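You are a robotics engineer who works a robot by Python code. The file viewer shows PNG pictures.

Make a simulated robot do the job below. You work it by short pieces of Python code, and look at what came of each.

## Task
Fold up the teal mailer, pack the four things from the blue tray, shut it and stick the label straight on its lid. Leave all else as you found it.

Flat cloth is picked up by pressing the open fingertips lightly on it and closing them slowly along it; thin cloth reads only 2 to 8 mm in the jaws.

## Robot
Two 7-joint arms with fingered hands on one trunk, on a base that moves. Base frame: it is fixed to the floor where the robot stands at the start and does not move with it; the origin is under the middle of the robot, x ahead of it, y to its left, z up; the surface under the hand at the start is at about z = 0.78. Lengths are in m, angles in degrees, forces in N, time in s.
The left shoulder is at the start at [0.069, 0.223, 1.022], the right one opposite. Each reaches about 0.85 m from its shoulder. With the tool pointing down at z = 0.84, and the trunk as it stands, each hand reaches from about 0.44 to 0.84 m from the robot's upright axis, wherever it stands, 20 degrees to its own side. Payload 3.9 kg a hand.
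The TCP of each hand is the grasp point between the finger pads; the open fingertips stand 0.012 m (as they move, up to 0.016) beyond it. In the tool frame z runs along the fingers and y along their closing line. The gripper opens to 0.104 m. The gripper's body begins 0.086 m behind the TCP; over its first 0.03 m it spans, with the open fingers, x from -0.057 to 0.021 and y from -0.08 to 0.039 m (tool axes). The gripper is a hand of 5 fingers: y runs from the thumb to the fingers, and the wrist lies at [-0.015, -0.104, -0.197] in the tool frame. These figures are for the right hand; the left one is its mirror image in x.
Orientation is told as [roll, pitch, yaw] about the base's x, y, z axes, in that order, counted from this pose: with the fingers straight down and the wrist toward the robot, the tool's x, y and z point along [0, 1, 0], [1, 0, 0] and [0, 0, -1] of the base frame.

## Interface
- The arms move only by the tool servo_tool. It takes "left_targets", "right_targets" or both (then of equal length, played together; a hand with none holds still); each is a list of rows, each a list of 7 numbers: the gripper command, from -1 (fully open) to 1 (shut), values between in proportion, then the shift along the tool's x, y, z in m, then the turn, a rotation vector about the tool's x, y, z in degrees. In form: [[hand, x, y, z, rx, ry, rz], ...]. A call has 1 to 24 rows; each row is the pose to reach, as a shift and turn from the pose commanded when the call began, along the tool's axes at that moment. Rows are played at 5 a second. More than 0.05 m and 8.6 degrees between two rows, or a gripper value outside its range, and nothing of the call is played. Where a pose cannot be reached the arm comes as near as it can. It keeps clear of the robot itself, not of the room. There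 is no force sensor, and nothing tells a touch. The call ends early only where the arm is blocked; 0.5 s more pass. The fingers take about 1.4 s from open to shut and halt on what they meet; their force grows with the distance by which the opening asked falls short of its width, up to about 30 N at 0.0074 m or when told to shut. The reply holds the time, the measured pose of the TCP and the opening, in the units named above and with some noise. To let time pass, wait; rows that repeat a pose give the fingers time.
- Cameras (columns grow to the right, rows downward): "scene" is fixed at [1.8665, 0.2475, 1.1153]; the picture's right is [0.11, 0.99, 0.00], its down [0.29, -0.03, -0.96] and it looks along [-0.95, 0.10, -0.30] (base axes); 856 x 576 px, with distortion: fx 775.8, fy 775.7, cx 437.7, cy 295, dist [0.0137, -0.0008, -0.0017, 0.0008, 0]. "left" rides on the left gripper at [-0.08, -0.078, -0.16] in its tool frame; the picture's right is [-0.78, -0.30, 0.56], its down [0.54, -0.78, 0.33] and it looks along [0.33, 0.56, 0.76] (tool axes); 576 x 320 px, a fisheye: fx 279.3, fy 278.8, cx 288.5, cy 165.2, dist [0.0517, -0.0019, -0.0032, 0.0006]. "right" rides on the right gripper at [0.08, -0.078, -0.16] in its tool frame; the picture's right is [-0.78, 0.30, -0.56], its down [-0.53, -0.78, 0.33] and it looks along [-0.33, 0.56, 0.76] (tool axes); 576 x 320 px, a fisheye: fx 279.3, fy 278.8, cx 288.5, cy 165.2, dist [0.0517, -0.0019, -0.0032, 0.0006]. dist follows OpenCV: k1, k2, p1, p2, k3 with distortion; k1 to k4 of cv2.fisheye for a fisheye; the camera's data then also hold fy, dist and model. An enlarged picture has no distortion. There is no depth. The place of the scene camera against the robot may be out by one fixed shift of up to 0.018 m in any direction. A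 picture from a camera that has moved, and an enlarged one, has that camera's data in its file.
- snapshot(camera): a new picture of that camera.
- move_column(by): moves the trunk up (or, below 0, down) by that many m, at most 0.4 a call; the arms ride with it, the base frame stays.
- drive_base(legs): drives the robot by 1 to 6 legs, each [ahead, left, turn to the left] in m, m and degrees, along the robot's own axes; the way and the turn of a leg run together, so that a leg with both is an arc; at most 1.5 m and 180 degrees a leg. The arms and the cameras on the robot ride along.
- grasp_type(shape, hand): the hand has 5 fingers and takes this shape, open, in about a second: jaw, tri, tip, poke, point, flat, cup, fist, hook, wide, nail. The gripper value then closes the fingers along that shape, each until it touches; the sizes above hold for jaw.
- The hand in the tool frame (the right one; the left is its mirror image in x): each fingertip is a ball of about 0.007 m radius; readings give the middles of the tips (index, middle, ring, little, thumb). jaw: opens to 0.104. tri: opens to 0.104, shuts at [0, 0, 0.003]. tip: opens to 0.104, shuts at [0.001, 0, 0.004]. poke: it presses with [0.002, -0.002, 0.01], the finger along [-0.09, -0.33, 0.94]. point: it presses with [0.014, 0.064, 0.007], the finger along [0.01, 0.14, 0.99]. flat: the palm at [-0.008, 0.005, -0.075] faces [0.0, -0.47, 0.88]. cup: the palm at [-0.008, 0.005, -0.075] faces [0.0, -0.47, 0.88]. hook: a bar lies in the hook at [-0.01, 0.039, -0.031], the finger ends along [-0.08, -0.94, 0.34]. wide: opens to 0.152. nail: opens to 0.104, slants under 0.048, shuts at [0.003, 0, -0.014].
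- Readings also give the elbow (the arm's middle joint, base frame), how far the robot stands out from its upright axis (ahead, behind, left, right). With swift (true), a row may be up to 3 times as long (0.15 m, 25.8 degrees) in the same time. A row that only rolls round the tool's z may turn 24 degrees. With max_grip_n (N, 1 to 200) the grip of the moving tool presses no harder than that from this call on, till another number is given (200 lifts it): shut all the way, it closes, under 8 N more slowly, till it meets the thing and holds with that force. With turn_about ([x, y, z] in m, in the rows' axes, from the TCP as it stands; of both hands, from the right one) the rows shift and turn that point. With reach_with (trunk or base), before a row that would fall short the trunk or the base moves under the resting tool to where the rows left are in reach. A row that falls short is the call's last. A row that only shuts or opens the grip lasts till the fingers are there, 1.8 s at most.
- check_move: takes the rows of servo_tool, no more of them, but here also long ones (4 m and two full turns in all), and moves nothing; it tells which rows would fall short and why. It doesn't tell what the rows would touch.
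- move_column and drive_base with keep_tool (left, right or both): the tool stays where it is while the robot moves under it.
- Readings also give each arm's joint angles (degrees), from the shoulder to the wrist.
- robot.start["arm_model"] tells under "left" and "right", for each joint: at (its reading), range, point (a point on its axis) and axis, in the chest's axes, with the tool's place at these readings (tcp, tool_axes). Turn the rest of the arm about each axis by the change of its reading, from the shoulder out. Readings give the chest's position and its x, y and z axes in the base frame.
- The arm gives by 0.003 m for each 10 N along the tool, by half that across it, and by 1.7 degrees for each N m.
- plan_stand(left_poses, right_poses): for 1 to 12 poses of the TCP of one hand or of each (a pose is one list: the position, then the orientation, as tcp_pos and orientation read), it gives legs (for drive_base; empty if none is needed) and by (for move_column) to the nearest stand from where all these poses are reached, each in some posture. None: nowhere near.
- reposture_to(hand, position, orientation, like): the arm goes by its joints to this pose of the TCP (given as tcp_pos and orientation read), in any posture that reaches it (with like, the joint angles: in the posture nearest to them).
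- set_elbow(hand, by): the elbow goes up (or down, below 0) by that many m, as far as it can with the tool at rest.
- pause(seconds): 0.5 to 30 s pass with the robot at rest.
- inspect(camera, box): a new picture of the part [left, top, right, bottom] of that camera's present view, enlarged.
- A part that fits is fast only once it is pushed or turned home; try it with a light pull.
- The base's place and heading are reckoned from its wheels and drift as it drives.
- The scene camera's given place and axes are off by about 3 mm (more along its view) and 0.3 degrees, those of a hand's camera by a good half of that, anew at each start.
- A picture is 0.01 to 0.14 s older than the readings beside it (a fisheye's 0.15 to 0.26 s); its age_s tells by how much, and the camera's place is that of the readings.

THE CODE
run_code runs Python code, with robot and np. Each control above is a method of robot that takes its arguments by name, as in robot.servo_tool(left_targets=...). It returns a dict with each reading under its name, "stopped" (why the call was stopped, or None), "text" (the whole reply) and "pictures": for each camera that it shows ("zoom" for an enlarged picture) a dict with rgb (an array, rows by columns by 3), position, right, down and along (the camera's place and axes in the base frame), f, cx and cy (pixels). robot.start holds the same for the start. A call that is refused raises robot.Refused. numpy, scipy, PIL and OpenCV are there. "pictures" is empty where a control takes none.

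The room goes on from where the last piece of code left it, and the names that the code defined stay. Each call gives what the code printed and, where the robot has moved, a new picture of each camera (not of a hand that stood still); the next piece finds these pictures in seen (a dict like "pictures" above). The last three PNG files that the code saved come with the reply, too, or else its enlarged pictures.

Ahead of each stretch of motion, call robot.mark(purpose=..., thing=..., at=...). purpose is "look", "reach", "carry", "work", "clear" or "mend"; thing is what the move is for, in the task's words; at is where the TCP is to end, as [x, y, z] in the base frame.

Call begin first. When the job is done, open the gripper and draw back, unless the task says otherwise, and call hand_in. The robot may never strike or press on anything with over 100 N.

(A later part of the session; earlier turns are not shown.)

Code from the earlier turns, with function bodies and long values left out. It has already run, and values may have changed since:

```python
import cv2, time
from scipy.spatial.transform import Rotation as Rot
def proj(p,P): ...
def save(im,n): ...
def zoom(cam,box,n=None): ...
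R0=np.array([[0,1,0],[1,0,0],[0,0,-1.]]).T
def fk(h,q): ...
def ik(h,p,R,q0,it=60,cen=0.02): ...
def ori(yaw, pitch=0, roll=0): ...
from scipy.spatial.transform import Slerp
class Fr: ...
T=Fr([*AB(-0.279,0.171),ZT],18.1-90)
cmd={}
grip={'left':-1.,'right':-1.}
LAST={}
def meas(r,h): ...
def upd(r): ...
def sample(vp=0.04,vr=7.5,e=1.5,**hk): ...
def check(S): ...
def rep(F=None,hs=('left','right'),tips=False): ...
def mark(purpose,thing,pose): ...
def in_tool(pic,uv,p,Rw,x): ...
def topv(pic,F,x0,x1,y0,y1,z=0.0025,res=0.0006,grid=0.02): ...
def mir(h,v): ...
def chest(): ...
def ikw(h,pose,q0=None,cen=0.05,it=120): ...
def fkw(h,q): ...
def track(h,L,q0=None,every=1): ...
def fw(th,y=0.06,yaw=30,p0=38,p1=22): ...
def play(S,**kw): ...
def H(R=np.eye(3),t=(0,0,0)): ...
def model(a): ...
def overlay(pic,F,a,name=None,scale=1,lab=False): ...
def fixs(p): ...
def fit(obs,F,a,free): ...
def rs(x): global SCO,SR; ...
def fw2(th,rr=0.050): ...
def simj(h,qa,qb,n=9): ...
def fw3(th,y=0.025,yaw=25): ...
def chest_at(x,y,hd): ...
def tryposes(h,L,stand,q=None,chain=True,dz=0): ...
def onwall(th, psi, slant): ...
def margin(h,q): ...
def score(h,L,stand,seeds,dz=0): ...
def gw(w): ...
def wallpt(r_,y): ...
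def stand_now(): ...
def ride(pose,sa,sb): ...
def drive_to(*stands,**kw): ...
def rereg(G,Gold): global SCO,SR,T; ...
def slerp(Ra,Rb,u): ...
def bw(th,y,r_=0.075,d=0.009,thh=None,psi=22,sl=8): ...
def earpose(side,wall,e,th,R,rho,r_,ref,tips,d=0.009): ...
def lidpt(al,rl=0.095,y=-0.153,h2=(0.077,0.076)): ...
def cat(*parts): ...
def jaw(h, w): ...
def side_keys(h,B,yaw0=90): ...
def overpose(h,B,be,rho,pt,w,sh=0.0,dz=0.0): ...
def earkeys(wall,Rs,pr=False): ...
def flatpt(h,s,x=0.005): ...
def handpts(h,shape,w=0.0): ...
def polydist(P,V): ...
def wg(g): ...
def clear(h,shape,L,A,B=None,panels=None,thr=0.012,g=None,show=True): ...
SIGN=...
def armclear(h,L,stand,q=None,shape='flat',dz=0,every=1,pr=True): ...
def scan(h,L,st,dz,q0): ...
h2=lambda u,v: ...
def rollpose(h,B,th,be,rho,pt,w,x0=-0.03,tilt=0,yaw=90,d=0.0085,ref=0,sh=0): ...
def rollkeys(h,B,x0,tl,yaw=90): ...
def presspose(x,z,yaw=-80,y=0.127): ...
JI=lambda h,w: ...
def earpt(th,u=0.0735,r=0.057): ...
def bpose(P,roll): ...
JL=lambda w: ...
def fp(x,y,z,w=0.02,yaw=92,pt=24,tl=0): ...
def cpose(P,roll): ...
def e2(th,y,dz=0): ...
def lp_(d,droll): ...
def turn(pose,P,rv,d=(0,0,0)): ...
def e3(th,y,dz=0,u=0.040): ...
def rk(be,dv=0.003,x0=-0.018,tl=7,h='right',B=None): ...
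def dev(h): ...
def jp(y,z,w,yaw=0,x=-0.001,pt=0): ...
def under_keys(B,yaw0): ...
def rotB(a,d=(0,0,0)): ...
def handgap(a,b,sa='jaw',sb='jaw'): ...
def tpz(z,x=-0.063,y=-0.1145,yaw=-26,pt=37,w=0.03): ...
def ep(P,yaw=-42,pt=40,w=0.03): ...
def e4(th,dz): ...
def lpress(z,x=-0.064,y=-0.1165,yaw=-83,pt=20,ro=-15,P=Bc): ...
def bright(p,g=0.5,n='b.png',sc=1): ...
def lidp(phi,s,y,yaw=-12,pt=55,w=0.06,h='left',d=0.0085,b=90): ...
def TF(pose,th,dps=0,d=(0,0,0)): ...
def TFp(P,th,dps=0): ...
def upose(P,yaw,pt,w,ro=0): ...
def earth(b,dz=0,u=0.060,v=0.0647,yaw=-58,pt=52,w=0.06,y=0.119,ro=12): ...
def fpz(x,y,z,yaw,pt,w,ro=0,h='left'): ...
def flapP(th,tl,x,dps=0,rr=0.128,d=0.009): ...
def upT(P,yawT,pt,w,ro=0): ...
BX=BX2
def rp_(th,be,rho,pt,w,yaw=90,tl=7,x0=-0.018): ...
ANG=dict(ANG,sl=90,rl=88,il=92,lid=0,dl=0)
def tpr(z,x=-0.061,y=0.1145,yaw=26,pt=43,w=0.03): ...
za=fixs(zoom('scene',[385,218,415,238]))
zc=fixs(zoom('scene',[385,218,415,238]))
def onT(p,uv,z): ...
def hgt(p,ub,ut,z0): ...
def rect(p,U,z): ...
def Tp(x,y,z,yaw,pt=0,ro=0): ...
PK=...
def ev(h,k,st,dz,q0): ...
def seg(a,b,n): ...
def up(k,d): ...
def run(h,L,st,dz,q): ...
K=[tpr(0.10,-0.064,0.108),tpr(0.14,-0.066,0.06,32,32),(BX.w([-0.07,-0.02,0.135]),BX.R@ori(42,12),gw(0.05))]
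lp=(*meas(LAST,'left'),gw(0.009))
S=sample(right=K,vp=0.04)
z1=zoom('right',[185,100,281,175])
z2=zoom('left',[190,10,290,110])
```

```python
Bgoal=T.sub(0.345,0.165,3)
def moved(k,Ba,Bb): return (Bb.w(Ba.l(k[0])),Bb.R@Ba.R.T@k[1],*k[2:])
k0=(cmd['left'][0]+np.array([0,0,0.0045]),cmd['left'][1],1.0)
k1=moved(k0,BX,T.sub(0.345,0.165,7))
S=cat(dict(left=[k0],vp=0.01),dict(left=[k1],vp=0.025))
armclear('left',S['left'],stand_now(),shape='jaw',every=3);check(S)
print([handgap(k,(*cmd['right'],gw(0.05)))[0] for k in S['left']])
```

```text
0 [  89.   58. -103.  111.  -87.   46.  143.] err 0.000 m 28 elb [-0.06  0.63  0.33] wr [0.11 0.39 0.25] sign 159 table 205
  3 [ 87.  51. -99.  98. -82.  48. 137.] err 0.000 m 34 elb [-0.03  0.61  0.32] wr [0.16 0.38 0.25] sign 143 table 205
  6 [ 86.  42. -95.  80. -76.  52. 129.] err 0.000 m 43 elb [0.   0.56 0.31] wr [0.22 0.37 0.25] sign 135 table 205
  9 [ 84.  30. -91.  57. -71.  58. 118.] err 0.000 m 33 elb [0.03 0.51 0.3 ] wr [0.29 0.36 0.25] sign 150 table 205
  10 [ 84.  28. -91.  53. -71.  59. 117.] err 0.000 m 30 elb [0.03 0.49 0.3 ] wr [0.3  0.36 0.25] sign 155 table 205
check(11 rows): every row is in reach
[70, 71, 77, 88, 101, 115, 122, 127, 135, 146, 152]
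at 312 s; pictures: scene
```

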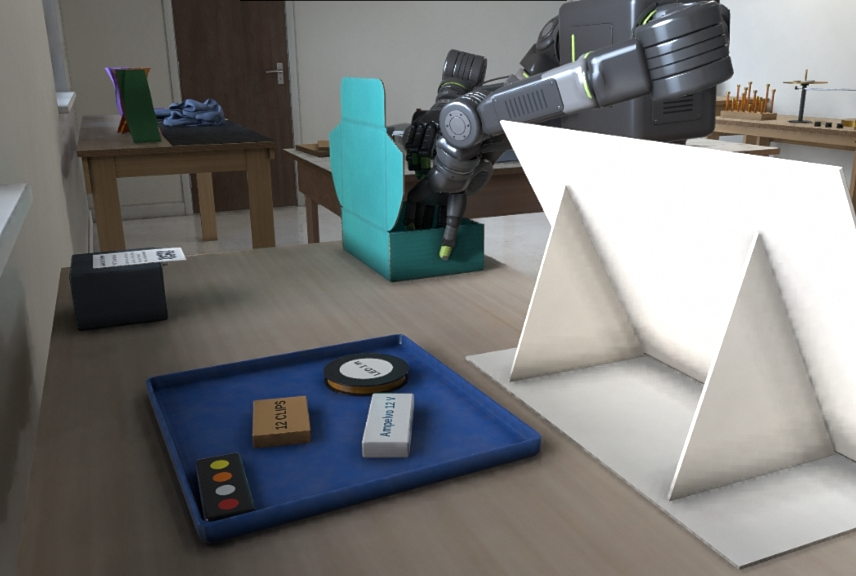

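```python
mark('carry','folded mailer, to its packing place',k1)
play(S,max_grip_n=20);rep(Bgoal,tips=True)
zB=fixs(zoom('scene',[170,60,420,310]));overlay(zB,Bgoal,ANG,'o1.png');zl=zoom('left',[160,0,440,260]);overlay(zl,Bgoal,ANG,'o2.png')
```

```text
left t 314.9 tcp [-18.  114.6  39.5] dev mm [ 2.2 -2.5  0.9] deg 0.4 w 0.0062 q [ 86  28 -94  52 -67  57 116] elb [0.04 0.49 0.31]
   tips [[-23.6, 105.4, 33.8], [-6.8, 106.8, 36.8], [10.2, 107.6, 42.6], [23.5, 108.0, 56.9], [-18.1, 125.2, 39.3]]
right t 314.9 tcp [-284.5   18.5  132.9] dev mm [-5.3 -0.9 -2.1] deg 0.3 w 0.0476 q [ 39  15 -44 129  32 -89  18] elb [-0.13 -0.14  0.1 ]
   tips [[-264.5, 44.4, 136.1], [-253.3, 30.6, 135.5], [-243.4, 18.3, 139.6], [-232.6, 6.5, 151.4], [-308.1, -2.5, 123.0]]
at 315 s; pictures: scene, left, o1.png, o2.png
```

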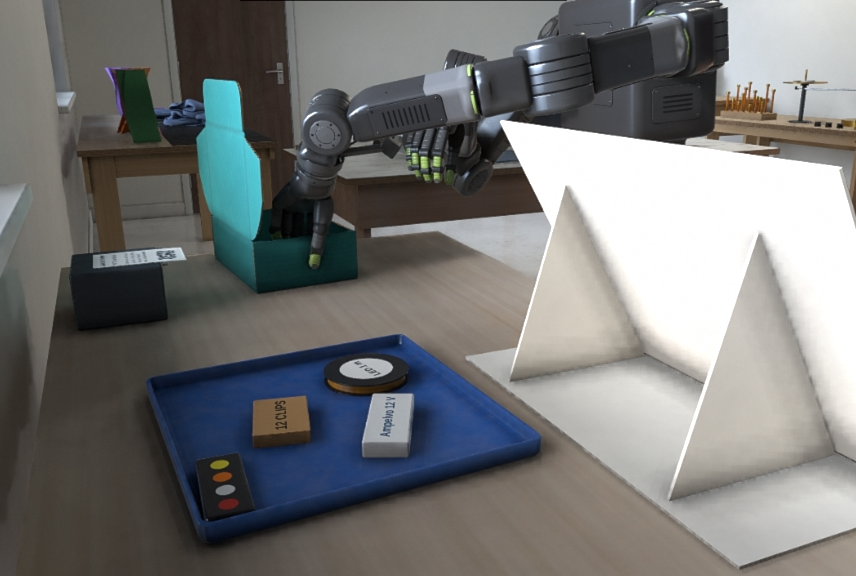

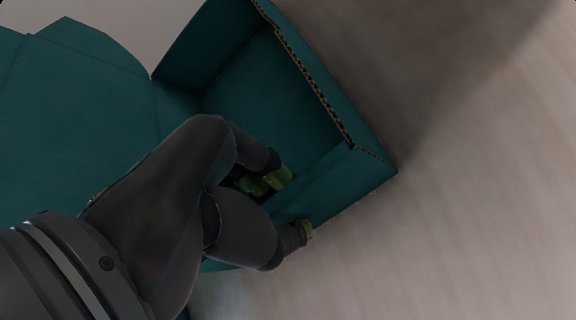

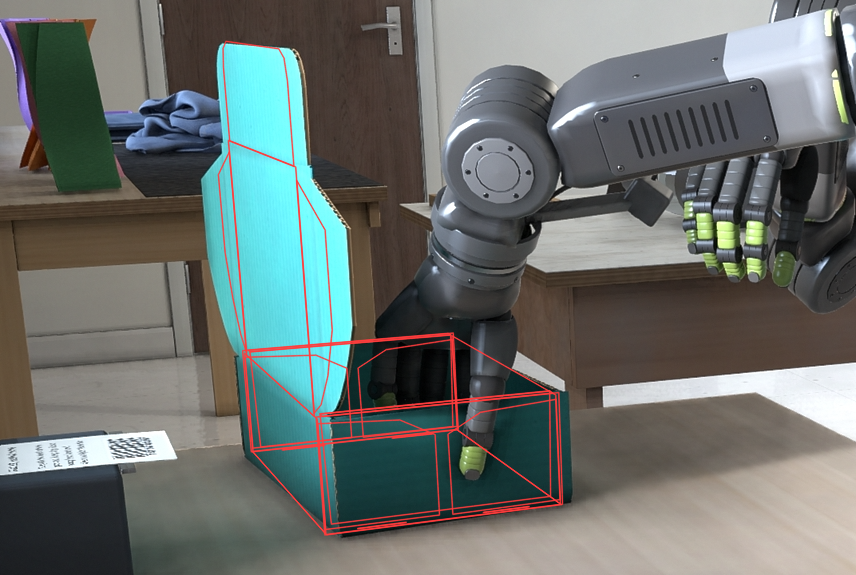

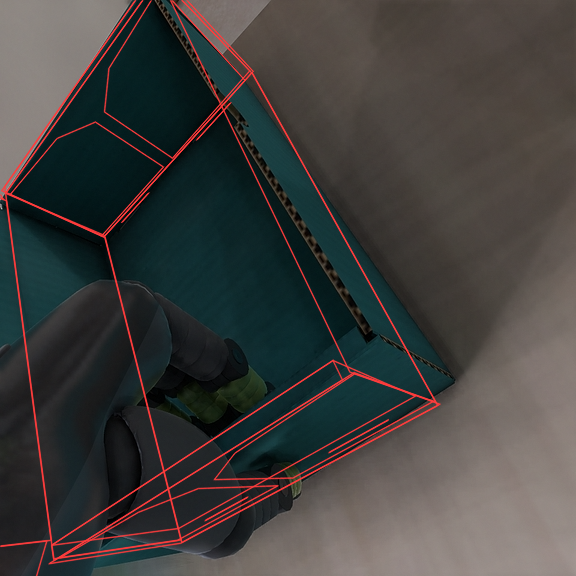

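```python
obs=[(zB,(341,537),'sl',0),(zB,(331,419),'b',2),(zB,(245,455),'b',0),(zB,(235,357),'b',1),(zB,(573,501),'sl',3),(zB,(568,392),'sl',2),(zB,(349,229),'dl',4),(zl,(455,380),'sl',3),(zl,(371,337),'f',1),(zl,(240,121),'f',(1,2))]
BX,ANG=fit(obs,Bgoal,ANG,['x','y','yaw','f','b','lid']);overlay(zB,BX,ANG,'o1.png');rep(BX)
st0=stand_now();ST=(-0.22,0.47,40);RB0=T.sub(*st0)
pl_,Ql=meas(LAST,'left')
KL=[(pl_+BX.R@[0,-0.001,0.0],Ql,gw(0.03)),(pl_+BX.R@[-0.003,-0.001,0.03],Ql,gw(0.032)),(*turn((pl_,Ql),BX.l(pl_),[-6,0,4],(-0.012,0,0.068)),gw(0.032)),
    (T.w([0.17,0.36,0.125]),T.R@ori(-55,15),gw(0.03)),(RB0.w([0.30,0.37,0.11]),RB0.R@ori(-18,32),gw(0.03))]
KR=[(RB0.w([0.47,-0.27,0.13]),RB0.R@ori(15,0,-4),-1)]
S=cat(dict(left=KL[:1],vp=0.01),dict(left=KL[1:],right=KR,vp=0.04))
print(len(S['left']));clear('left','jaw',S['left'],ANG,thr=0.005)
ql,_=armclear('left',S['left'],st0,shape='jaw',every=3);qr,_=armclear('right',S['right'],st0,shape='jaw',every=30);check(S)
for u in np.linspace(0,1,6):
    s=tuple(np.array(st0)*(1-u)+np.array(ST)*u)
    a=ride(KL[-1][:2],st0,s);b=ride(KR[-1][:2],st0,s)
    print(np.round(s,2),T.l(a[0]).round(2),round(armclear('left',[(*a,0.4)],s,q=ql,shape='jaw',pr=False)[1]*1000),T.l(b[0]).round(2),round(armclear('right',[(*b,-1)],s,q=qr,shape='jaw',pr=False)[1]*1000),clear('right','jaw',[(*b,-1)],ANG,thr=0.04,show=False))
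```

```text
fit {'x': -1.1, 'y': 0.9, 'yaw': 3.9, 'f': -1.4, 'b': -1.2, 'lid': 1.7} -> {'f': 89.1, 'b': 88.8, 'lid': 1.7} T [0.3439 0.1658] 6.9 res [ 0.3 -1.3  0.3  0.2  0.2 -0.4 -0.4 -1.2 -0.5 -0.4  0.5 -1.7  0.   0.3
 -0.4  0.9  0.8 -0.  -0.6]
left t 314.9 tcp [ -9.1 114.6  39.5] dev mm [ 2.  -2.6  0.9] deg 0.4 w 0.0062 q [ 86  28 -94  52 -67  57 116] elb [0.04 0.49 0.31]
right t 314.9 tcp [-281.6   37.   132.9] dev mm [-5.4 -0.6 -2.1] deg 0.3 w 0.0476 q [ 39  15 -44 129  32 -89  18] elb [-0.13 -0.14  0.1 ]
16
  0 ['efl-thumb 2', 'ebl-fing 3', 'sl-thumb 0', 'il-fing -3']
  0 [ 85.  28. -94.  53. -68.  57. 116.] err 0.000 m 29 elb [0.04 0.49 0.31] wr [0.3  0.36 0.25] sign 157 table 205
  3 [ 86.  28. -93.  53. -68.  59. 117.] err 0.000 m 30 elb [0.04 0.49 0.31] wr [0.3  0.36 0.26] sign 159 table 222
  6 [ 89.  48. -91.  82. -70.  47. 139.] err 0.000 m 33 elb [-0.02  0.59  0.33] wr [0.23 0.41 0.31] sign 130 table 263
  9 [ 87.  77. -94. 114. -80.  29. 159.] err 0.000 m 13 elb [-0.15  0.69  0.34] wr [0.08 0.5  0.29] sign 140 table 244
  12 [ 123.  110. -134.  133. -101.   22.  170.] err 0.000 m 2 elb [-0.32  0.7   0.3 ] wr [-0.06  0.56  0.26] sign 155 table 999
  15 [ 110.  134. -128.  136.  -77.   15.  137.] err 0.000 m 8 elb [-0.45  0.65  0.28] wr [-0.16  0.6   0.22] sign 118 table 999
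  0 [ 41.  15. -45. 128.  33. -88.  18.] err 0.000 m 16 elb [-0.12 -0.15  0.1 ] wr [-0.03  0.06  0.31] sign 438 table 225
  15 [ 42.  55. -29. 121.  50. -84.  27.] err 0.000 m 23 elb [-0.21 -0.33  0.21] wr [ 0.02 -0.16  0.33] sign 711 table 999
check(16 rows): every row is in reach
[-0.32  0.17 -5.75] [0.01 0.51 0.11] 119 [ 0.12 -0.15  0.13] 712 [[]]
[-0.3   0.23  3.4 ] [-0.02  0.62  0.11] 92 [ 0.18 -0.01  0.13] 586 [[]]
[-0.28  0.29 12.55] [-0.07  0.72  0.11] 132 [0.24 0.13 0.13] 458 [[]]
[-0.26  0.35 21.7 ] [-0.12  0.8   0.11] 177 [0.28 0.27 0.13] 329 [[]]
[-0.24  0.41 30.85] [-0.17  0.88  0.11] 223 [0.3  0.42 0.13] 200 [[]]
[-0.22  0.47 40.  ] [-0.23  0.95  0.11] 272 [0.31 0.57 0.13] 73 [[]]
at 315 s; pictures: scene, o1.png
```

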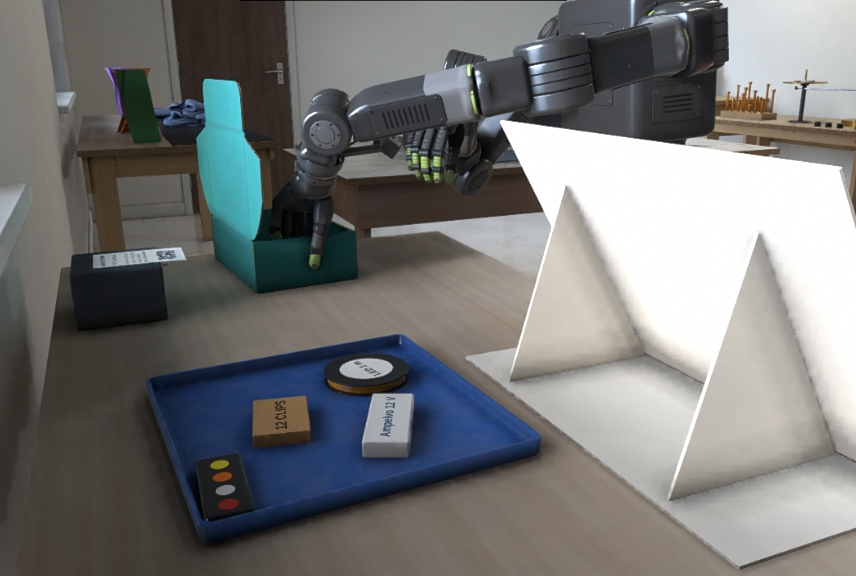

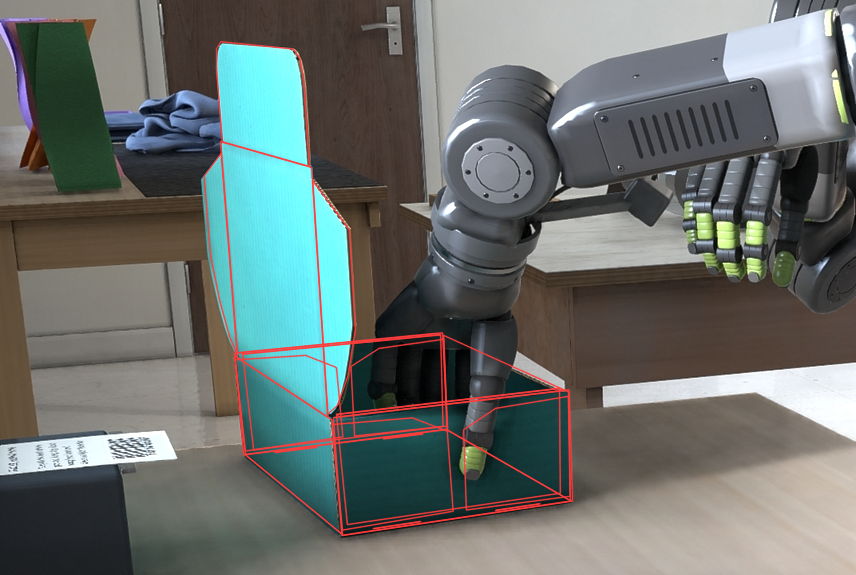

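```python
for mid,end in [([(0.25,0.30,0.135,-70,32),(0.15,0.30,0.135,-42,48)],(0.36,0.25,0.09,-20,48)),
                ([(0.25,0.30,0.135,-70,32),(0.15,0.30,0.135,-42,48)],(0.34,0.30,0.06,-10,45)),
                ([(0.25,0.29,0.135,-68,35),(0.15,0.27,0.135,-38,52),(0.06,0.36,0.10,-20,52)],(0.34,0.36,0.04,10,45)),
                ([(0.25,0.29,0.135,-68,35),(0.15,0.27,0.135,-38,52),(0.06,0.36,0.10,-15,55)],(0.36,0.40,0.06,25,55))]:
    KL2=KL[:3]+[(*Tp(*m),gw(0.03)) for m in mid]+[(RB0.w(end[:3]),RB0.R@ori(*end[3:]),gw(0.03))]
    S=cat(dict(left=KL2[:1],vp=0.01),dict(left=KL2[1:],vp=0.04))
    ql,ws=armclear('left',S['left'],st0,shape='jaw',every=4);print('sign',round(ws*1000),[round(armclear('left',[(*ride(KL2[-1][:2],st0,s),0.4)],s,q=ql,shape='jaw',pr=False)[1]*1000) for s in [tuple(np.array(st0)*(1-u)+np.array(ST)*u) for u in np.linspace(0,1,8)]])
```

```text
0 [ 85.  28. -94.  53. -68.  57. 116.] err 0.000 m 29 elb [0.04 0.49 0.31] wr [0.3  0.36 0.25] sign 157 table 205
  4 [ 89.  33. -91.  61. -67.  58. 123.] err 0.000 m 35 elb [0.03 0.52 0.33] wr [0.29 0.37 0.3 ] sign 149 table 260
  8 [ 74.  54. -76.  81. -48.  44. 114.] err 0.000 m 49 elb [-0.05  0.62  0.29] wr [0.22 0.47 0.27] sign 92 table 224
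  12 [ 41.  71. -57. 116. -34.   2. 101.] err 0.000 m 27 elb [-0.16  0.68  0.26] wr [0.05 0.47 0.21] sign 145 table 164
  16 [-35.  71.  -5. 136. -69. -27. 119.] err 0.000 m 8 elb [-0.3   0.7   0.26] wr [-0.11  0.48  0.15] sign 212 table 999
  17 [-44.  69.   1. 136. -76. -28. 124.] err 0.000 m 8 elb [-0.32  0.7   0.26] wr [-0.13  0.49  0.14] sign 205 table 999
sign 86 [205, 137, 74, 58, 80, 105, 131, 160]
  0 [ 85.  28. -94.  53. -68.  57. 116.] err 0.000 m 29 elb [0.04 0.49 0.31] wr [0.3  0.36 0.25] sign 157 table 205
  4 [ 89.  32. -91.  60. -68.  59. 122.] err 0.000 m 35 elb [0.03 0.52 0.33] wr [0.29 0.37 0.3 ] sign 150 table 256
  8 [ 78.  51. -78.  79. -52.  45. 117.] err 0.000 m 48 elb [-0.04  0.61  0.3 ] wr [0.23 0.46 0.28] sign 98 table 234
  12 [ 54.  68. -66. 108. -37.  12. 106.] err 0.000 m 35 elb [-0.13  0.67  0.27] wr [0.1  0.48 0.22] sign 123 table 176
  16 [  1.  72. -31. 134. -43. -24. 101.] err 0.000 m 9 elb [-0.23  0.69  0.25] wr [-0.06  0.45  0.18] sign 215 table 999
  20 [-40.  90. -22. 134. -74. -60. 133.] err 0.000 m 9 elb [-0.23  0.71  0.34] wr [-0.16  0.51  0.13] sign 165 table 999
sign 88 [166, 93, 54, 71, 96, 124, 154, 187]
  0 [ 85.  28. -94.  53. -68.  57. 116.] err 0.000 m 29 elb [0.04 0.49 0.31] wr [0.3  0.36 0.25] sign 157 table 205
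  4 [ 89.  33. -91.  61. -68.  58. 123.] err 0.000 m 35 elb [0.03 0.52 0.33] wr [0.29 0.37 0.3 ] sign 149 table 259
  8 [ 76.  52. -77.  81. -51.  42. 117.] err 0.000 m 49 elb [-0.04  0.61  0.29] wr [0.22 0.46 0.27] sign 99 table 226
  12 [ 49.  66. -63. 111. -36.   4. 103.] err 0.000 m 33 elb [-0.13  0.66  0.25] wr [0.08 0.46 0.2 ] sign 137 table 162
  16 [  5.  70. -43. 137. -57. -37. 106.] err 0.000 m 6 elb [-0.23  0.68  0.23] wr [-0.09  0.42  0.16] sign 236 table 999
  20 [-17.  82. -43. 136. -67. -68. 122.] err 0.000 m 7 elb [-0.25  0.71  0.29] wr [-0.16  0.47  0.12] sign 160 table 999
  22 [-19.  83. -43. 132. -62. -74. 126.] err 0.000 m 11 elb [-0.25  0.71  0.3 ] wr [-0.16  0.49  0.11] sign 105 table 999
sign 92 [105, 45, 45, 73, 105, 140, 179, 220]
  0 [ 85.  28. -94.  53. -68.  57. 116.] err 0.000 m 29 elb [0.04 0.49 0.31] wr [0.3  0.36 0.25] sign 157 table 205
  4 [ 89.  33. -91.  61. -68.  58. 123.] err 0.000 m 35 elb [0.03 0.52 0.33] wr [0.29 0.37 0.3 ] sign 149 table 259
  8 [ 76.  52. -77.  81. -51.  42. 117.] err 0.000 m 49 elb [-0.04  0.61  0.29] wr [0.22 0.46 0.27] sign 99 table 227
  12 [ 49.  66. -63. 111. -36.   5. 103.] err 0.000 m 33 elb [-0.13  0.66  0.25] wr [0.08 0.46 0.21] sign 136 table 163
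  16 [  4.  67. -44. 137. -59. -40. 104.] err 0.000 m 6 elb [-0.23  0.68  0.22] wr [-0.1   0.41  0.15] sign 239 table 999
  20 [-17.  72. -41. 135. -72. -72. 115.] err 0.000 m 8 elb [-0.27  0.69  0.24] wr [-0.16  0.44  0.11] sign 163 table 999
  23 [-19.  72. -35. 129. -63. -83. 119.] err 0.000 m 15 elb [-0.27  0.69  0.25] wr [-0.14  0.47  0.09] sign 72 table 999
sign 73 [73, 24, 45, 79, 115, 154, 196, 241]
at 315 s; pictures: none, as the robot has not moved
```

```python
park=(RB0.w([0.38,0.27,0.10]),RB0.R@ori(-20,42))
qn_,e,a,W=ikw('left',park,np.array([-15,15,-20,125,0,-30,10.]),cen=0.0);print(qn_.round(0),e,T.l(W[3]).round(2),T.l(W[5]).round(2))
Klift=(*turn((pl_,Ql),BX.l(pl_),[-14,0,6],(-0.04,0.01,0.095)),gw(0.032))
S=cat(dict(left=KL[:1],vp=0.01),dict(left=KL[1:3]+[Klift],vp=0.035))
qa,_=armclear('left',S['left'],st0,shape='jaw',every=30);Cc,Rc=chest()
for u in np.linspace(0,1,9):
    q=qa*(1-u)+qn_*u;P,Q,pts,axs=fk('left',q);k=(Cc+Rc@P,Rc@Q,gw(0.03));W=T.l(Cc+pts@Rc.T)
    print(round(u,2),T.l(k[0]).round(2),'elb',W[3].round(2),'wr',W[5].round(2),'sign',round(armclear('left',[k],st0,q=q,shape='jaw',pr=False)[1]*1000),clear('left','jaw',[k],ANG,thr=0.03,show=False))
print([round(armclear('left',[(*ride(park,st0,s),0.4)],s,q=qn_,shape='jaw',pr=False)[1]*1000) for s in [tuple(np.array(st0)*(1-u)+np.array(ST)*u) for u in np.linspace(0,1,10)]])
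```

```text
[-36.  49.  15. 136.  26. -14.  21.] 2.0014830212433605e-16 [-0.37  0.65  0.18] [-0.1   0.5   0.18]
  0 [ 85.  28. -94.  53. -68.  57. 116.] err 0.000 m 29 elb [0.04 0.49 0.31] wr [0.3  0.36 0.25] sign 157 table 205
  7 [ 88.  45. -87.  77. -65.  52. 128.] err 0.000 m 43 elb [-0.01  0.58  0.33] wr [0.25 0.41 0.32] sign 130 table 275
0.0 [0.28 0.28 0.13] elb [-0.01  0.58  0.33] wr [0.25 0.41 0.32] sign 130 [[]]
0.12 [0.23 0.21 0.13] elb [-0.02  0.58  0.27] wr [0.21 0.39 0.26] sign 126 [[]]
0.25 [0.2  0.18 0.14] elb [-0.05  0.59  0.22] wr [0.18 0.39 0.21] sign 126 [[]]
0.38 [0.19 0.18 0.16] elb [-0.09  0.6   0.17] wr [0.13 0.4  0.18] sign 134 [[]]
0.5 [0.18 0.21 0.17] elb [-0.15  0.6   0.14] wr [0.09 0.41 0.16] sign 147 [[]]
0.62 [0.18 0.26 0.16] elb [-0.2   0.62  0.13] wr [0.04 0.44 0.15] sign 161 [[]]
0.75 [0.16 0.32 0.14] elb [-0.26  0.63  0.13] wr [-0.01  0.46  0.15] sign 173 [[]]
0.88 [0.13 0.36 0.12] elb [-0.32  0.64  0.15] wr [-0.06  0.49  0.16] sign 184 [[]]
1.0 [0.08 0.4  0.1 ] elb [-0.37  0.65  0.18] wr [-0.1   0.5   0.18] sign 185 [[]]
[185, 131, 73, 40, 50, 70, 91, 113, 136, 161]
at 315 s; pictures: none, as the robot has not moved
```

```python
park=(RB0.w([0.36,0.25,0.085]),RB0.R@ori(-24,40))
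qn_,e,a,W=ikw('left',park,np.array([-20,15,-5,130,0,-20,10.]),cen=0.0);print(qn_.round(0),e,T.l(W[3]).round(2),T.l(W[5]).round(2))
for u in np.linspace(0,1,6):
    q=qa*(1-u)+qn_*u;P,Q,pts,axs=fk('left',q);k=(Cc+Rc@P,Rc@Q,gw(0.03));W=T.l(Cc+pts@Rc.T)
    print(round(u,2),T.l(k[0]).round(2),'elb',W[3].round(2),'wr',W[5].round(2),clear('left','jaw',[k],ANG,thr=0.03,show=False),handgap(k,KR[0])[0])
def arcpts(a,b,n=6):
    # constant-twist way from stand a to stand b
    d=np.radians(b[2]-a[2]);out=[]
    A=np.array(a[:2]);B=np.array(b[:2])
    for u in np.linspace(0,1,n+1)[1:]:
        f=(np.exp(1j*d*u)-1)/(np.exp(1j*d)-1) if abs(d)>1e-6 else u
        z=complex(*A)+f*complex(*(B-A));out.append((z.real,z.imag,a[2]+u*(b[2]-a[2])))
    return out
MID=(-0.31,0.29,24)
for s in arcpts(st0,MID,4)+arcpts(MID,ST,5):
    a=ride(park,st0,s);b=ride(KR[-1][:2],st0,s)
    print(np.round(s,2),T.l(a[0]).round(2),round(armclear('left',[(*a,0.4)],s,q=qn_,shape='jaw',pr=False)[1]*1000),T.l(b[0]).round(2),round(armclear('right',[(*b,-1)],s,q=qr,shape='jaw',pr=False)[1]*1000),clear('right','jaw',[(*b,-1)],ANG,thr=0.04,show=False))
```

```text
[-39.  51.  13. 137.  26. -12.  20.] 3.236828524569469e-16 [-0.37  0.65  0.19] [-0.11  0.5   0.17]
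0.0 [0.28 0.28 0.13] elb [-0.01  0.58  0.33] wr [0.25 0.41 0.32] [[]] 367
0.2 [0.21 0.19 0.12] elb [-0.04  0.59  0.24] wr [0.19 0.39 0.22] [[]] 280
0.4 [0.18 0.19 0.15] elb [-0.11  0.6   0.17] wr [0.12 0.4  0.16] [[]] 279
0.6 [0.16 0.25 0.14] elb [-0.2   0.62  0.13] wr [0.04 0.43 0.14] [[]] 329
0.8 [0.13 0.32 0.12] elb [-0.29  0.64  0.14] wr [-0.04  0.47  0.14] [[]] 394
1.0 [0.06 0.38 0.08] elb [-0.37  0.65  0.19] wr [-0.11  0.5   0.17] [[]] 436
[-0.31  0.2   1.69] [0.04 0.46 0.08] 148 [ 0.16 -0.06  0.13] 630 [[]]
[-0.31  0.23  9.13] [0.01 0.53 0.08] 96 [0.2  0.04 0.13] 546 [[]]
[-0.31  0.26 16.56] [-0.03  0.6   0.08] 94 [0.22 0.13 0.13] 462 [[]]
[-0.31  0.29 24.  ] [-0.08  0.66  0.08] 135 [0.23 0.23 0.13] 370 [[]]
[-0.29  0.32 27.2 ] [-0.08  0.71  0.08] 135 [0.25 0.3  0.13] 314 [[]]
[-0.27  0.36 30.4 ] [-0.08  0.76  0.08] 137 [0.27 0.36 0.13] 256 [[]]
[-0.25  0.4  33.6 ] [-0.09  0.8   0.08] 140 [0.29 0.43 0.13] 195 [[]]
[-0.23  0.43 36.8 ] [-0.1   0.85  0.08] 146 [0.3  0.5  0.13] 134 [[]]
[-0.22  0.47 40.  ] [-0.1   0.89  0.08] 155 [0.31 0.57 0.13] 73 [[]]
at 315 s; pictures: none, as the robot has not moved
```

```python
S=cat(dict(left=KL[:1],vp=0.01),dict(left=KL[1:3]+[Klift],right=KR,vp=0.04))
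if check(S):
    mark('clear','folded mailer',Klift)
    play(S,max_grip_n=200);rep(BX)
    zB=fixs(zoom('scene',[200,170,380,300]));bright(zB,0.7,'o1.png')
    sL=robot.snapshot(camera='left')['pictures']['left'];M=model(ANG);print([proj(sL,BX.w(M[k])).round(0).tolist() for k in ('slotrb','slotrf','slotlb','slotlf')])
```

```text
check(12 rows): every row is in reach
left t 318.5 tcp [-49.2 126.2 136. ] dev mm [-0.1  1.6  1.5] deg 0.3 w 0.0328 q [ 90  45 -89  77 -64  51 128] elb [-0.    0.58  0.34]
right t 318.5 tcp [-260.1 -283.6  127.6] dev mm [ 1.9 -0.3 -2.4] deg 0.6 w 0.0965 q [ 34  44 -16 120  45 -92  18] elb [-0.2  -0.29  0.15]
[[[291.0, 124.0], [277.0, 134.0]], [[331.0, 94.0], [315.0, 106.0]], [[319.0, 259.0], [299.0, 267.0]], [[381.0, 233.0], [356.0, 244.0]]]
at 319 s; pictures: scene, right, left, o1.png
```

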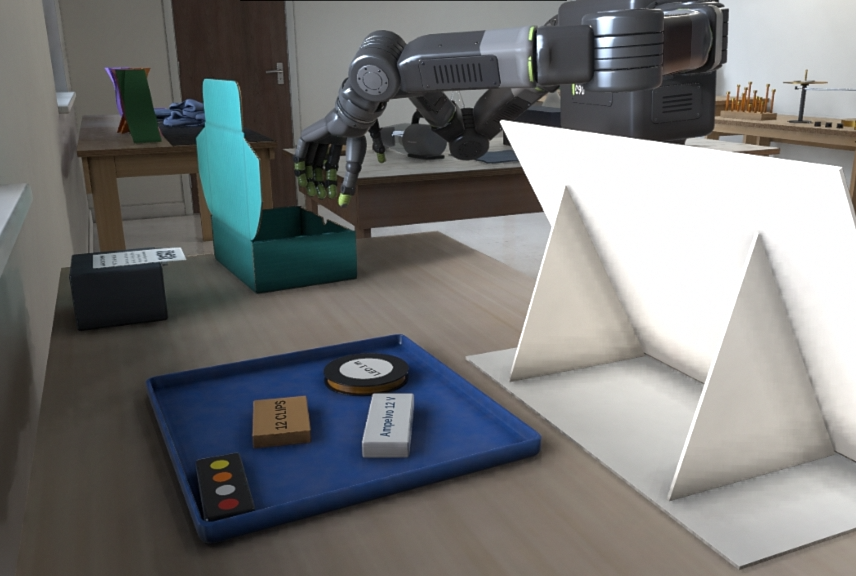

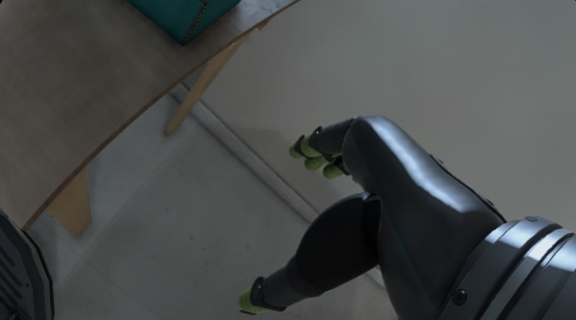

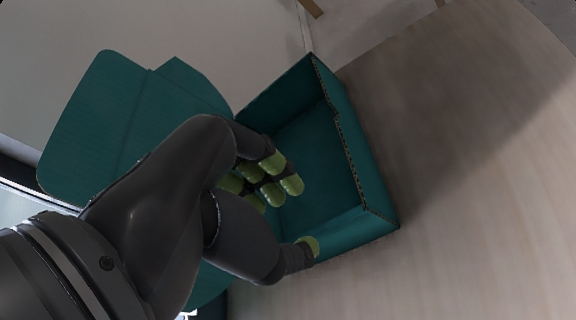

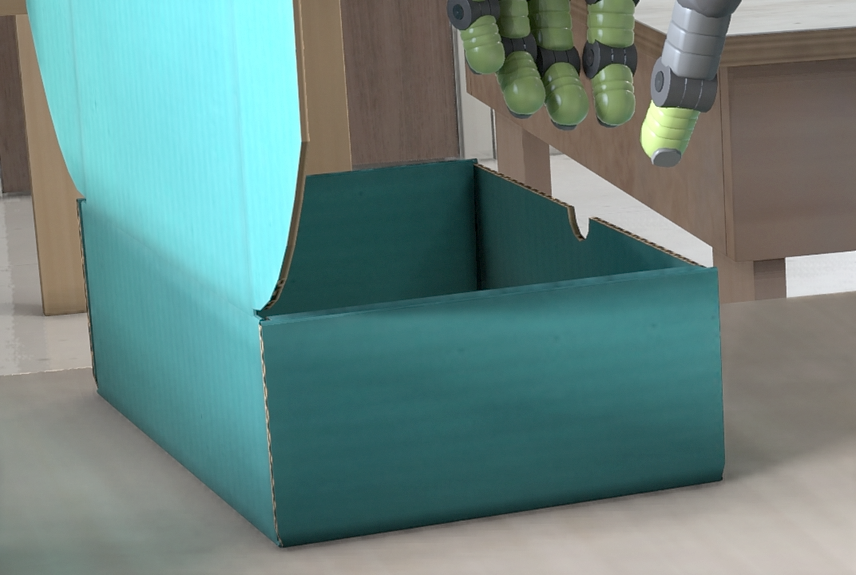

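```python
zB=fixs(zoom('scene',[200,170,380,300]));zl=zoom('left',[220,40,420,270])
def R2rpy(R): return [float(x) for x in Rot.from_matrix(R@R0.T).as_euler('xyz',degrees=True)]
print(R2rpy(meas(LAST,'left')[1]),LAST['left_orientation'])
mark('clear','left arm, out of the way for packing',park)
r=upd(robot.reposture_to(hand='left',position=[float(x) for x in park[0]],orientation=R2rpy(park[1]),like=[float(x) for x in qn_]))
print(r['stopped']);cmd['left']=park
mark('reach','LED reel',T.w([0.362,0.663,0.1]))
upd(robot.grasp_type(shape='wide',hand='right'));grip['right']=-1
rep(T);print(LAST['right_fingertips'],LAST['right_width'],LAST['stands out'])
```

```text
[5.999999999999996, -6.899999999999991, -149.5] [6.0, -6.9, -149.5]
None
left t 327.4 tcp [ 59.6 381.2  85.3] dev mm [-0.9 -0.3  0.3] deg 0.3 w 0.0328 q [-39  51  14 138  25 -12  21] elb [-0.37  0.65  0.19]
right t 327.4 tcp [ 118.4 -147.5  128.8] dev mm [ 0.5 -0.6 -1.2] deg 0.6 w 0.151 q [ 34  44 -16 120  45 -93  18] elb [-0.2  -0.29  0.15]
[[0.0054, 0.0807, -0.0126], [-0.0106, 0.0817, -0.0115], [-0.0271, 0.08, -0.0131], [-0.0455, 0.0754, -0.0364], [0.0006, -0.0832, -0.0142]] 0.151 [0.567, 0.395, 0.561, 0.527]
at 327 s; pictures: scene, right, left, 637_zoom.png, 638_zoom.png
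```

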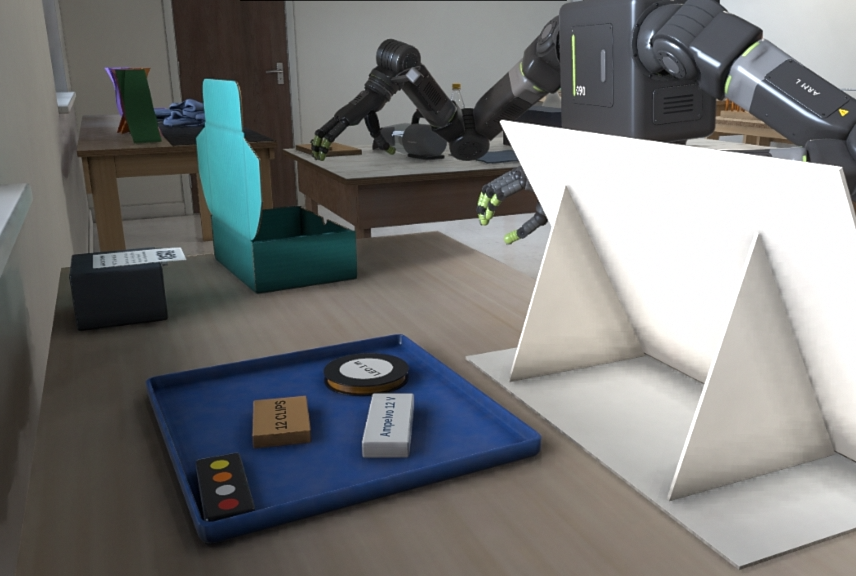

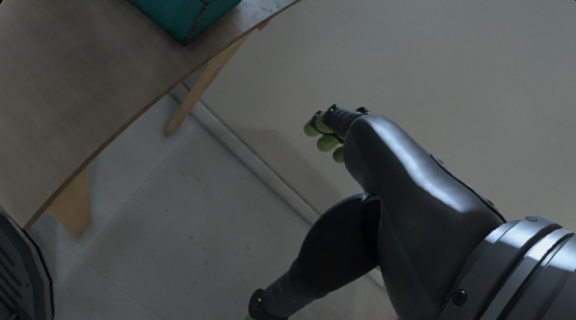

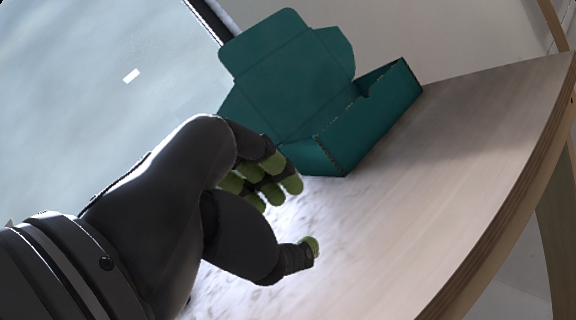

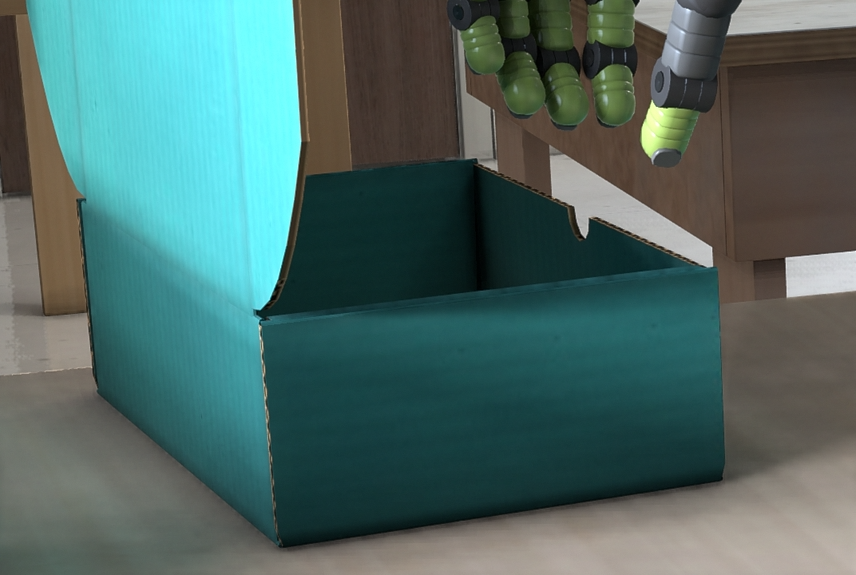

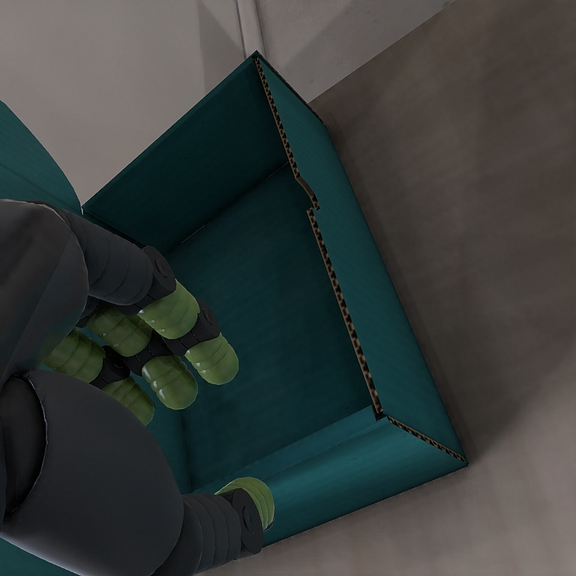

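```python
obs=[(zB,(281,545),'sl',0),(zB,(260,319),'b',2),(zB,(98,391),'b',0),(zB,(81,201),'b',1),(zB,(724,478),'sl',3),(zB,(717,269),'sl',2),(zB,(476,165),'f',2),(zB,(305,140),'dl',3),(zl,(467,464),'sl',3),(zl,(378,416),'f',1),(zl,(256,56),'f',2),(zl,(325,125),'sr',0)]
BX,ANG=fit(obs,BX,ANG,['x','y','yaw','f','b','lid'])
BXT=(*T.l(BX.o)[:2],BX.yaw-T.yaw);print(BXT)
r=drive_to(MID,ST);print(r['text'][:300] if r['stopped'] else '')
rep(T)
```

```text
fit {'x': 0.4, 'y': -1.5, 'yaw': -0.3, 'f': 1.2, 'b': 0.3, 'lid': -0.2} -> {'f': 90.3, 'b': 89.1, 'lid': 1.5} T [0.3444 0.1644] 6.6 res [-0.5 -1.1  0.5  0.3  0.3 -1.5 -0.6 -1.5 -0.3 -0.7 -0.2 -2.1 -0.2 -2.6
  0.2  2.2 -0.3 -0.3  0.5  0.1  0.1  1.1  1.1  1.8]
(np.float64(0.34443210154705856), np.float64(0.16441761799114496), np.float64(6.621754042870492))
stopped None stand [-0.216  0.466 39.553]

left t 330.9 tcp [-97.9 889.2  85.7] dev mm [-0.6  0.8  0.7] deg 0.3 w 0.0328 q [-39  51  14 138  25 -12  21] elb [-0.6   0.78  0.19]
right t 330.9 tcp [318.6 558.5 128.7] dev mm [-0.1  1.  -1.3] deg 0.4 w 0.1519 q [ 35  44 -16 120  45 -93  18] elb [0.2  0.23 0.16]
at 331 s; pictures: scene, right, left
```

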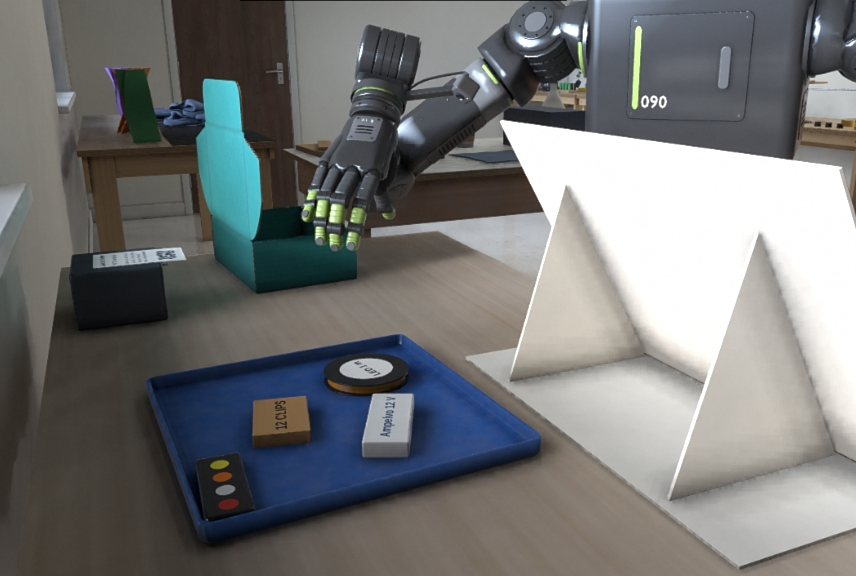

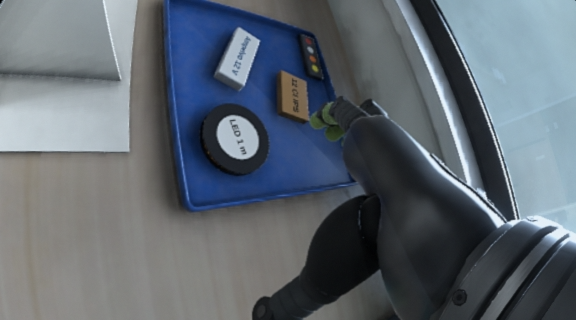

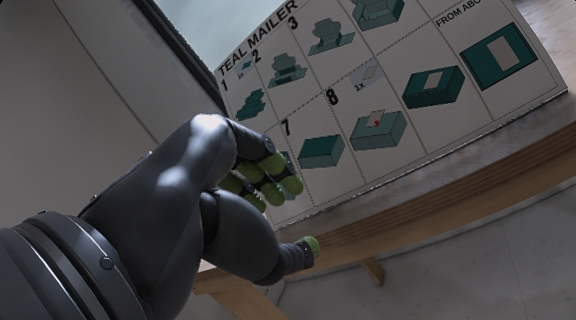

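```python
zr=zoom('right',[170,10,350,190]);save(cv2.resize(zr['rgb'],None,fx=1.6,fy=1.6,interpolation=cv2.INTER_CUBIC),'o1.png')
zg=zoom('left',[390,0,560,130]);bright(zg,0.6,'o2.png',1.5)
save(topv(zr,T,0.29,0.59,0.60,0.90,z=0.015,res=0.0004),'o3.png')
```

```text
at 331 s; pictures: o1.png, o2.png, o3.png
```

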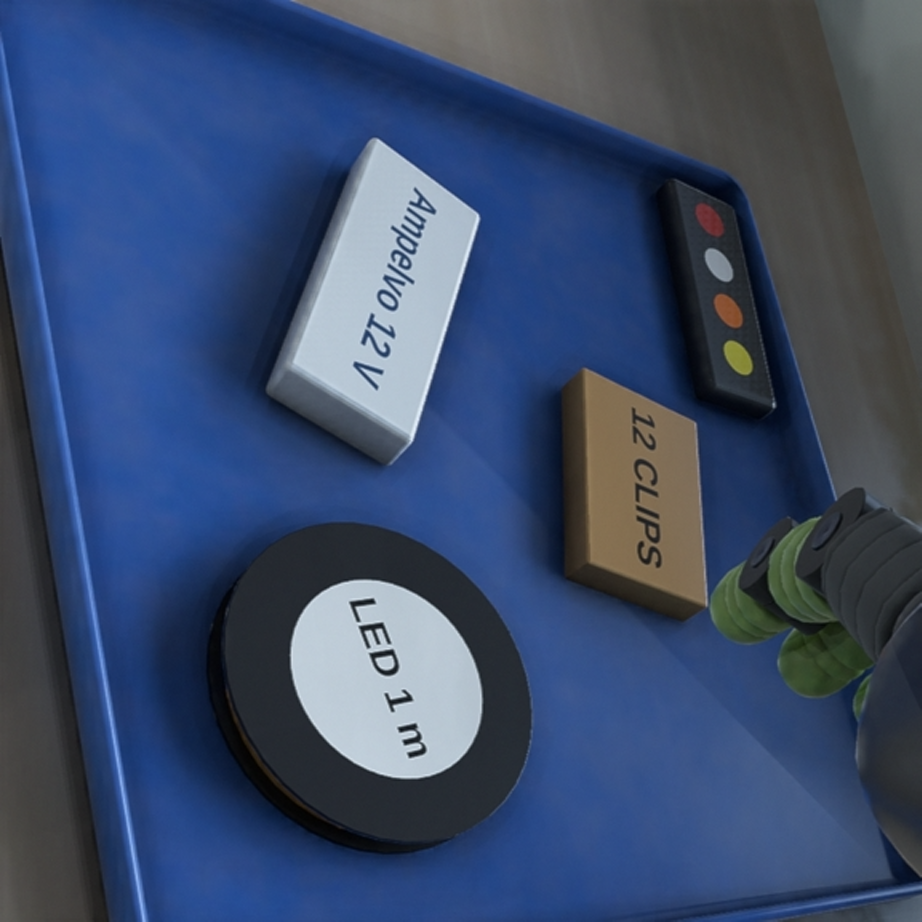

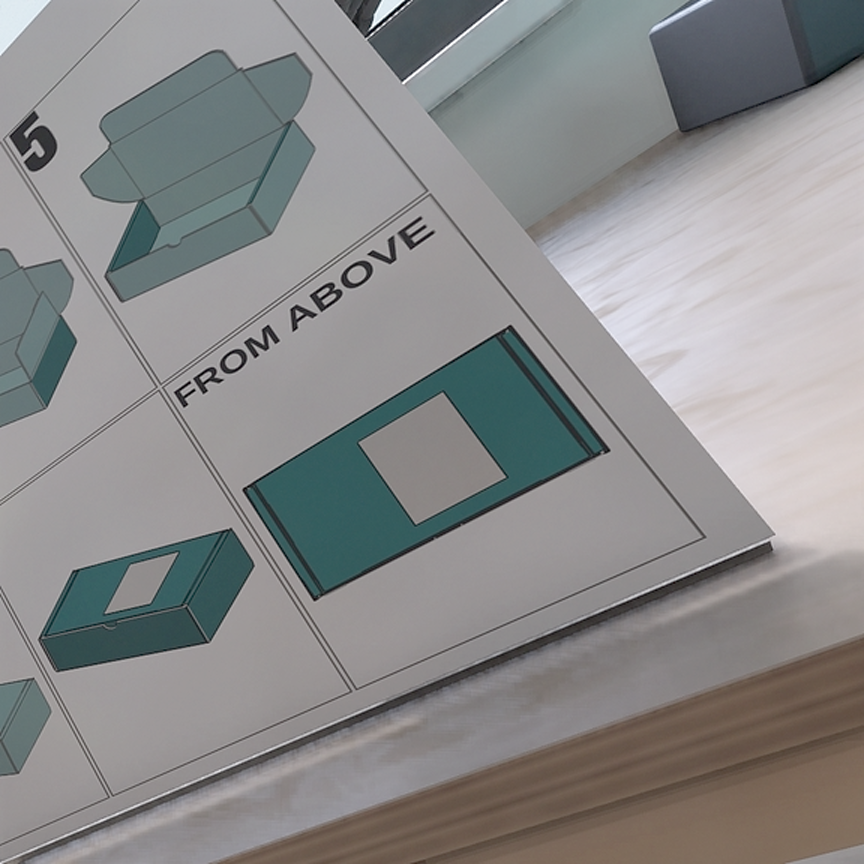

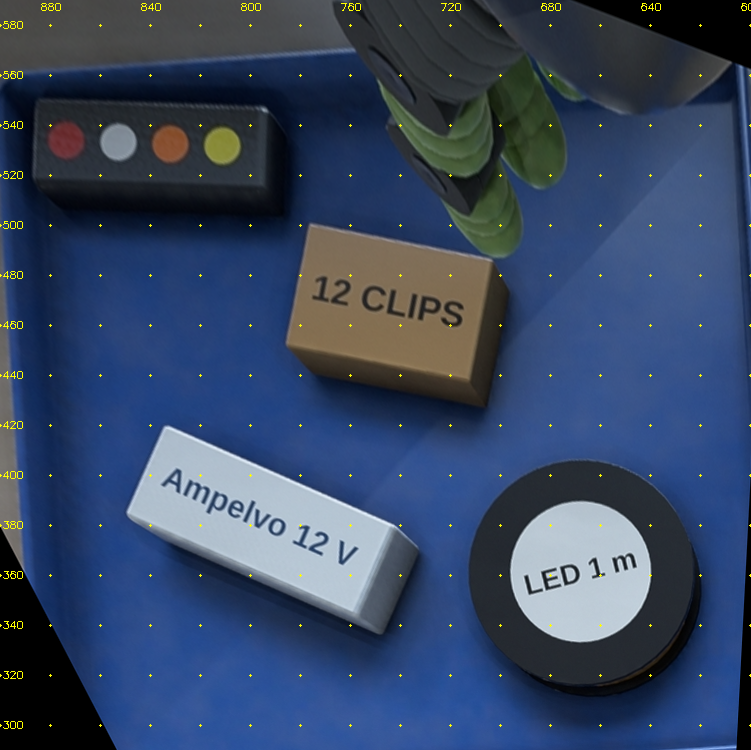

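```python
Hm=cv2.getPerspectiveTransform(np.float32([(243,490),(512,325),(609,451),(315,600)]),np.float32([(0.080,0.1197),(0.080,-0.1197),(-0.080,-0.1197),(-0.080,0.1197)]))
Lb=cv2.perspectiveTransform(np.float32([[(359,442),(444,391),(508,478),(417,526)]]),Hm)[0];print('label on guide',(Lb*1000).round(1),Lb.mean(0))
zg2=zoom('left',[290,50,420,170]);bright(zg2,0.6,'o2.png',1.3)
def gW(w): return 1-2*w/0.152
def Tw(x,y,z,yaw,w,pt=0,ro=-4): return (*Tp(x,y,z,yaw,pt,ro),gW(w))
hov=Tw(0.358,0.660,0.06,55,0.112)
S=sample(right=[Tw(0.345,0.625,0.11,55,0.125),hov],vp=0.04)
armclear('right',S['right'],stand_now(),shape='jaw',every=30);check(S)
```

```text
label on guide [[ 57.1  16.2]
 [ 57.2 -56.9]
 [-57.5 -56.9]
 [-58.   16.6]] [-0.00029443 -0.02025705]
  0 [ 38.  43. -20. 117.  44. -93.  18.] err 0.000 m 22 elb [0.21 0.24 0.16] wr [0.27 0.49 0.33] sign 64 table 102
  4 [ 44.  33. -32.  98.  35. -80.  16.] err 0.000 m 34 elb [0.21 0.31 0.14] wr [0.3  0.57 0.26] sign 43 table 89
check(5 rows): every row is in reach
at 331 s; pictures: scene, o2.png
```

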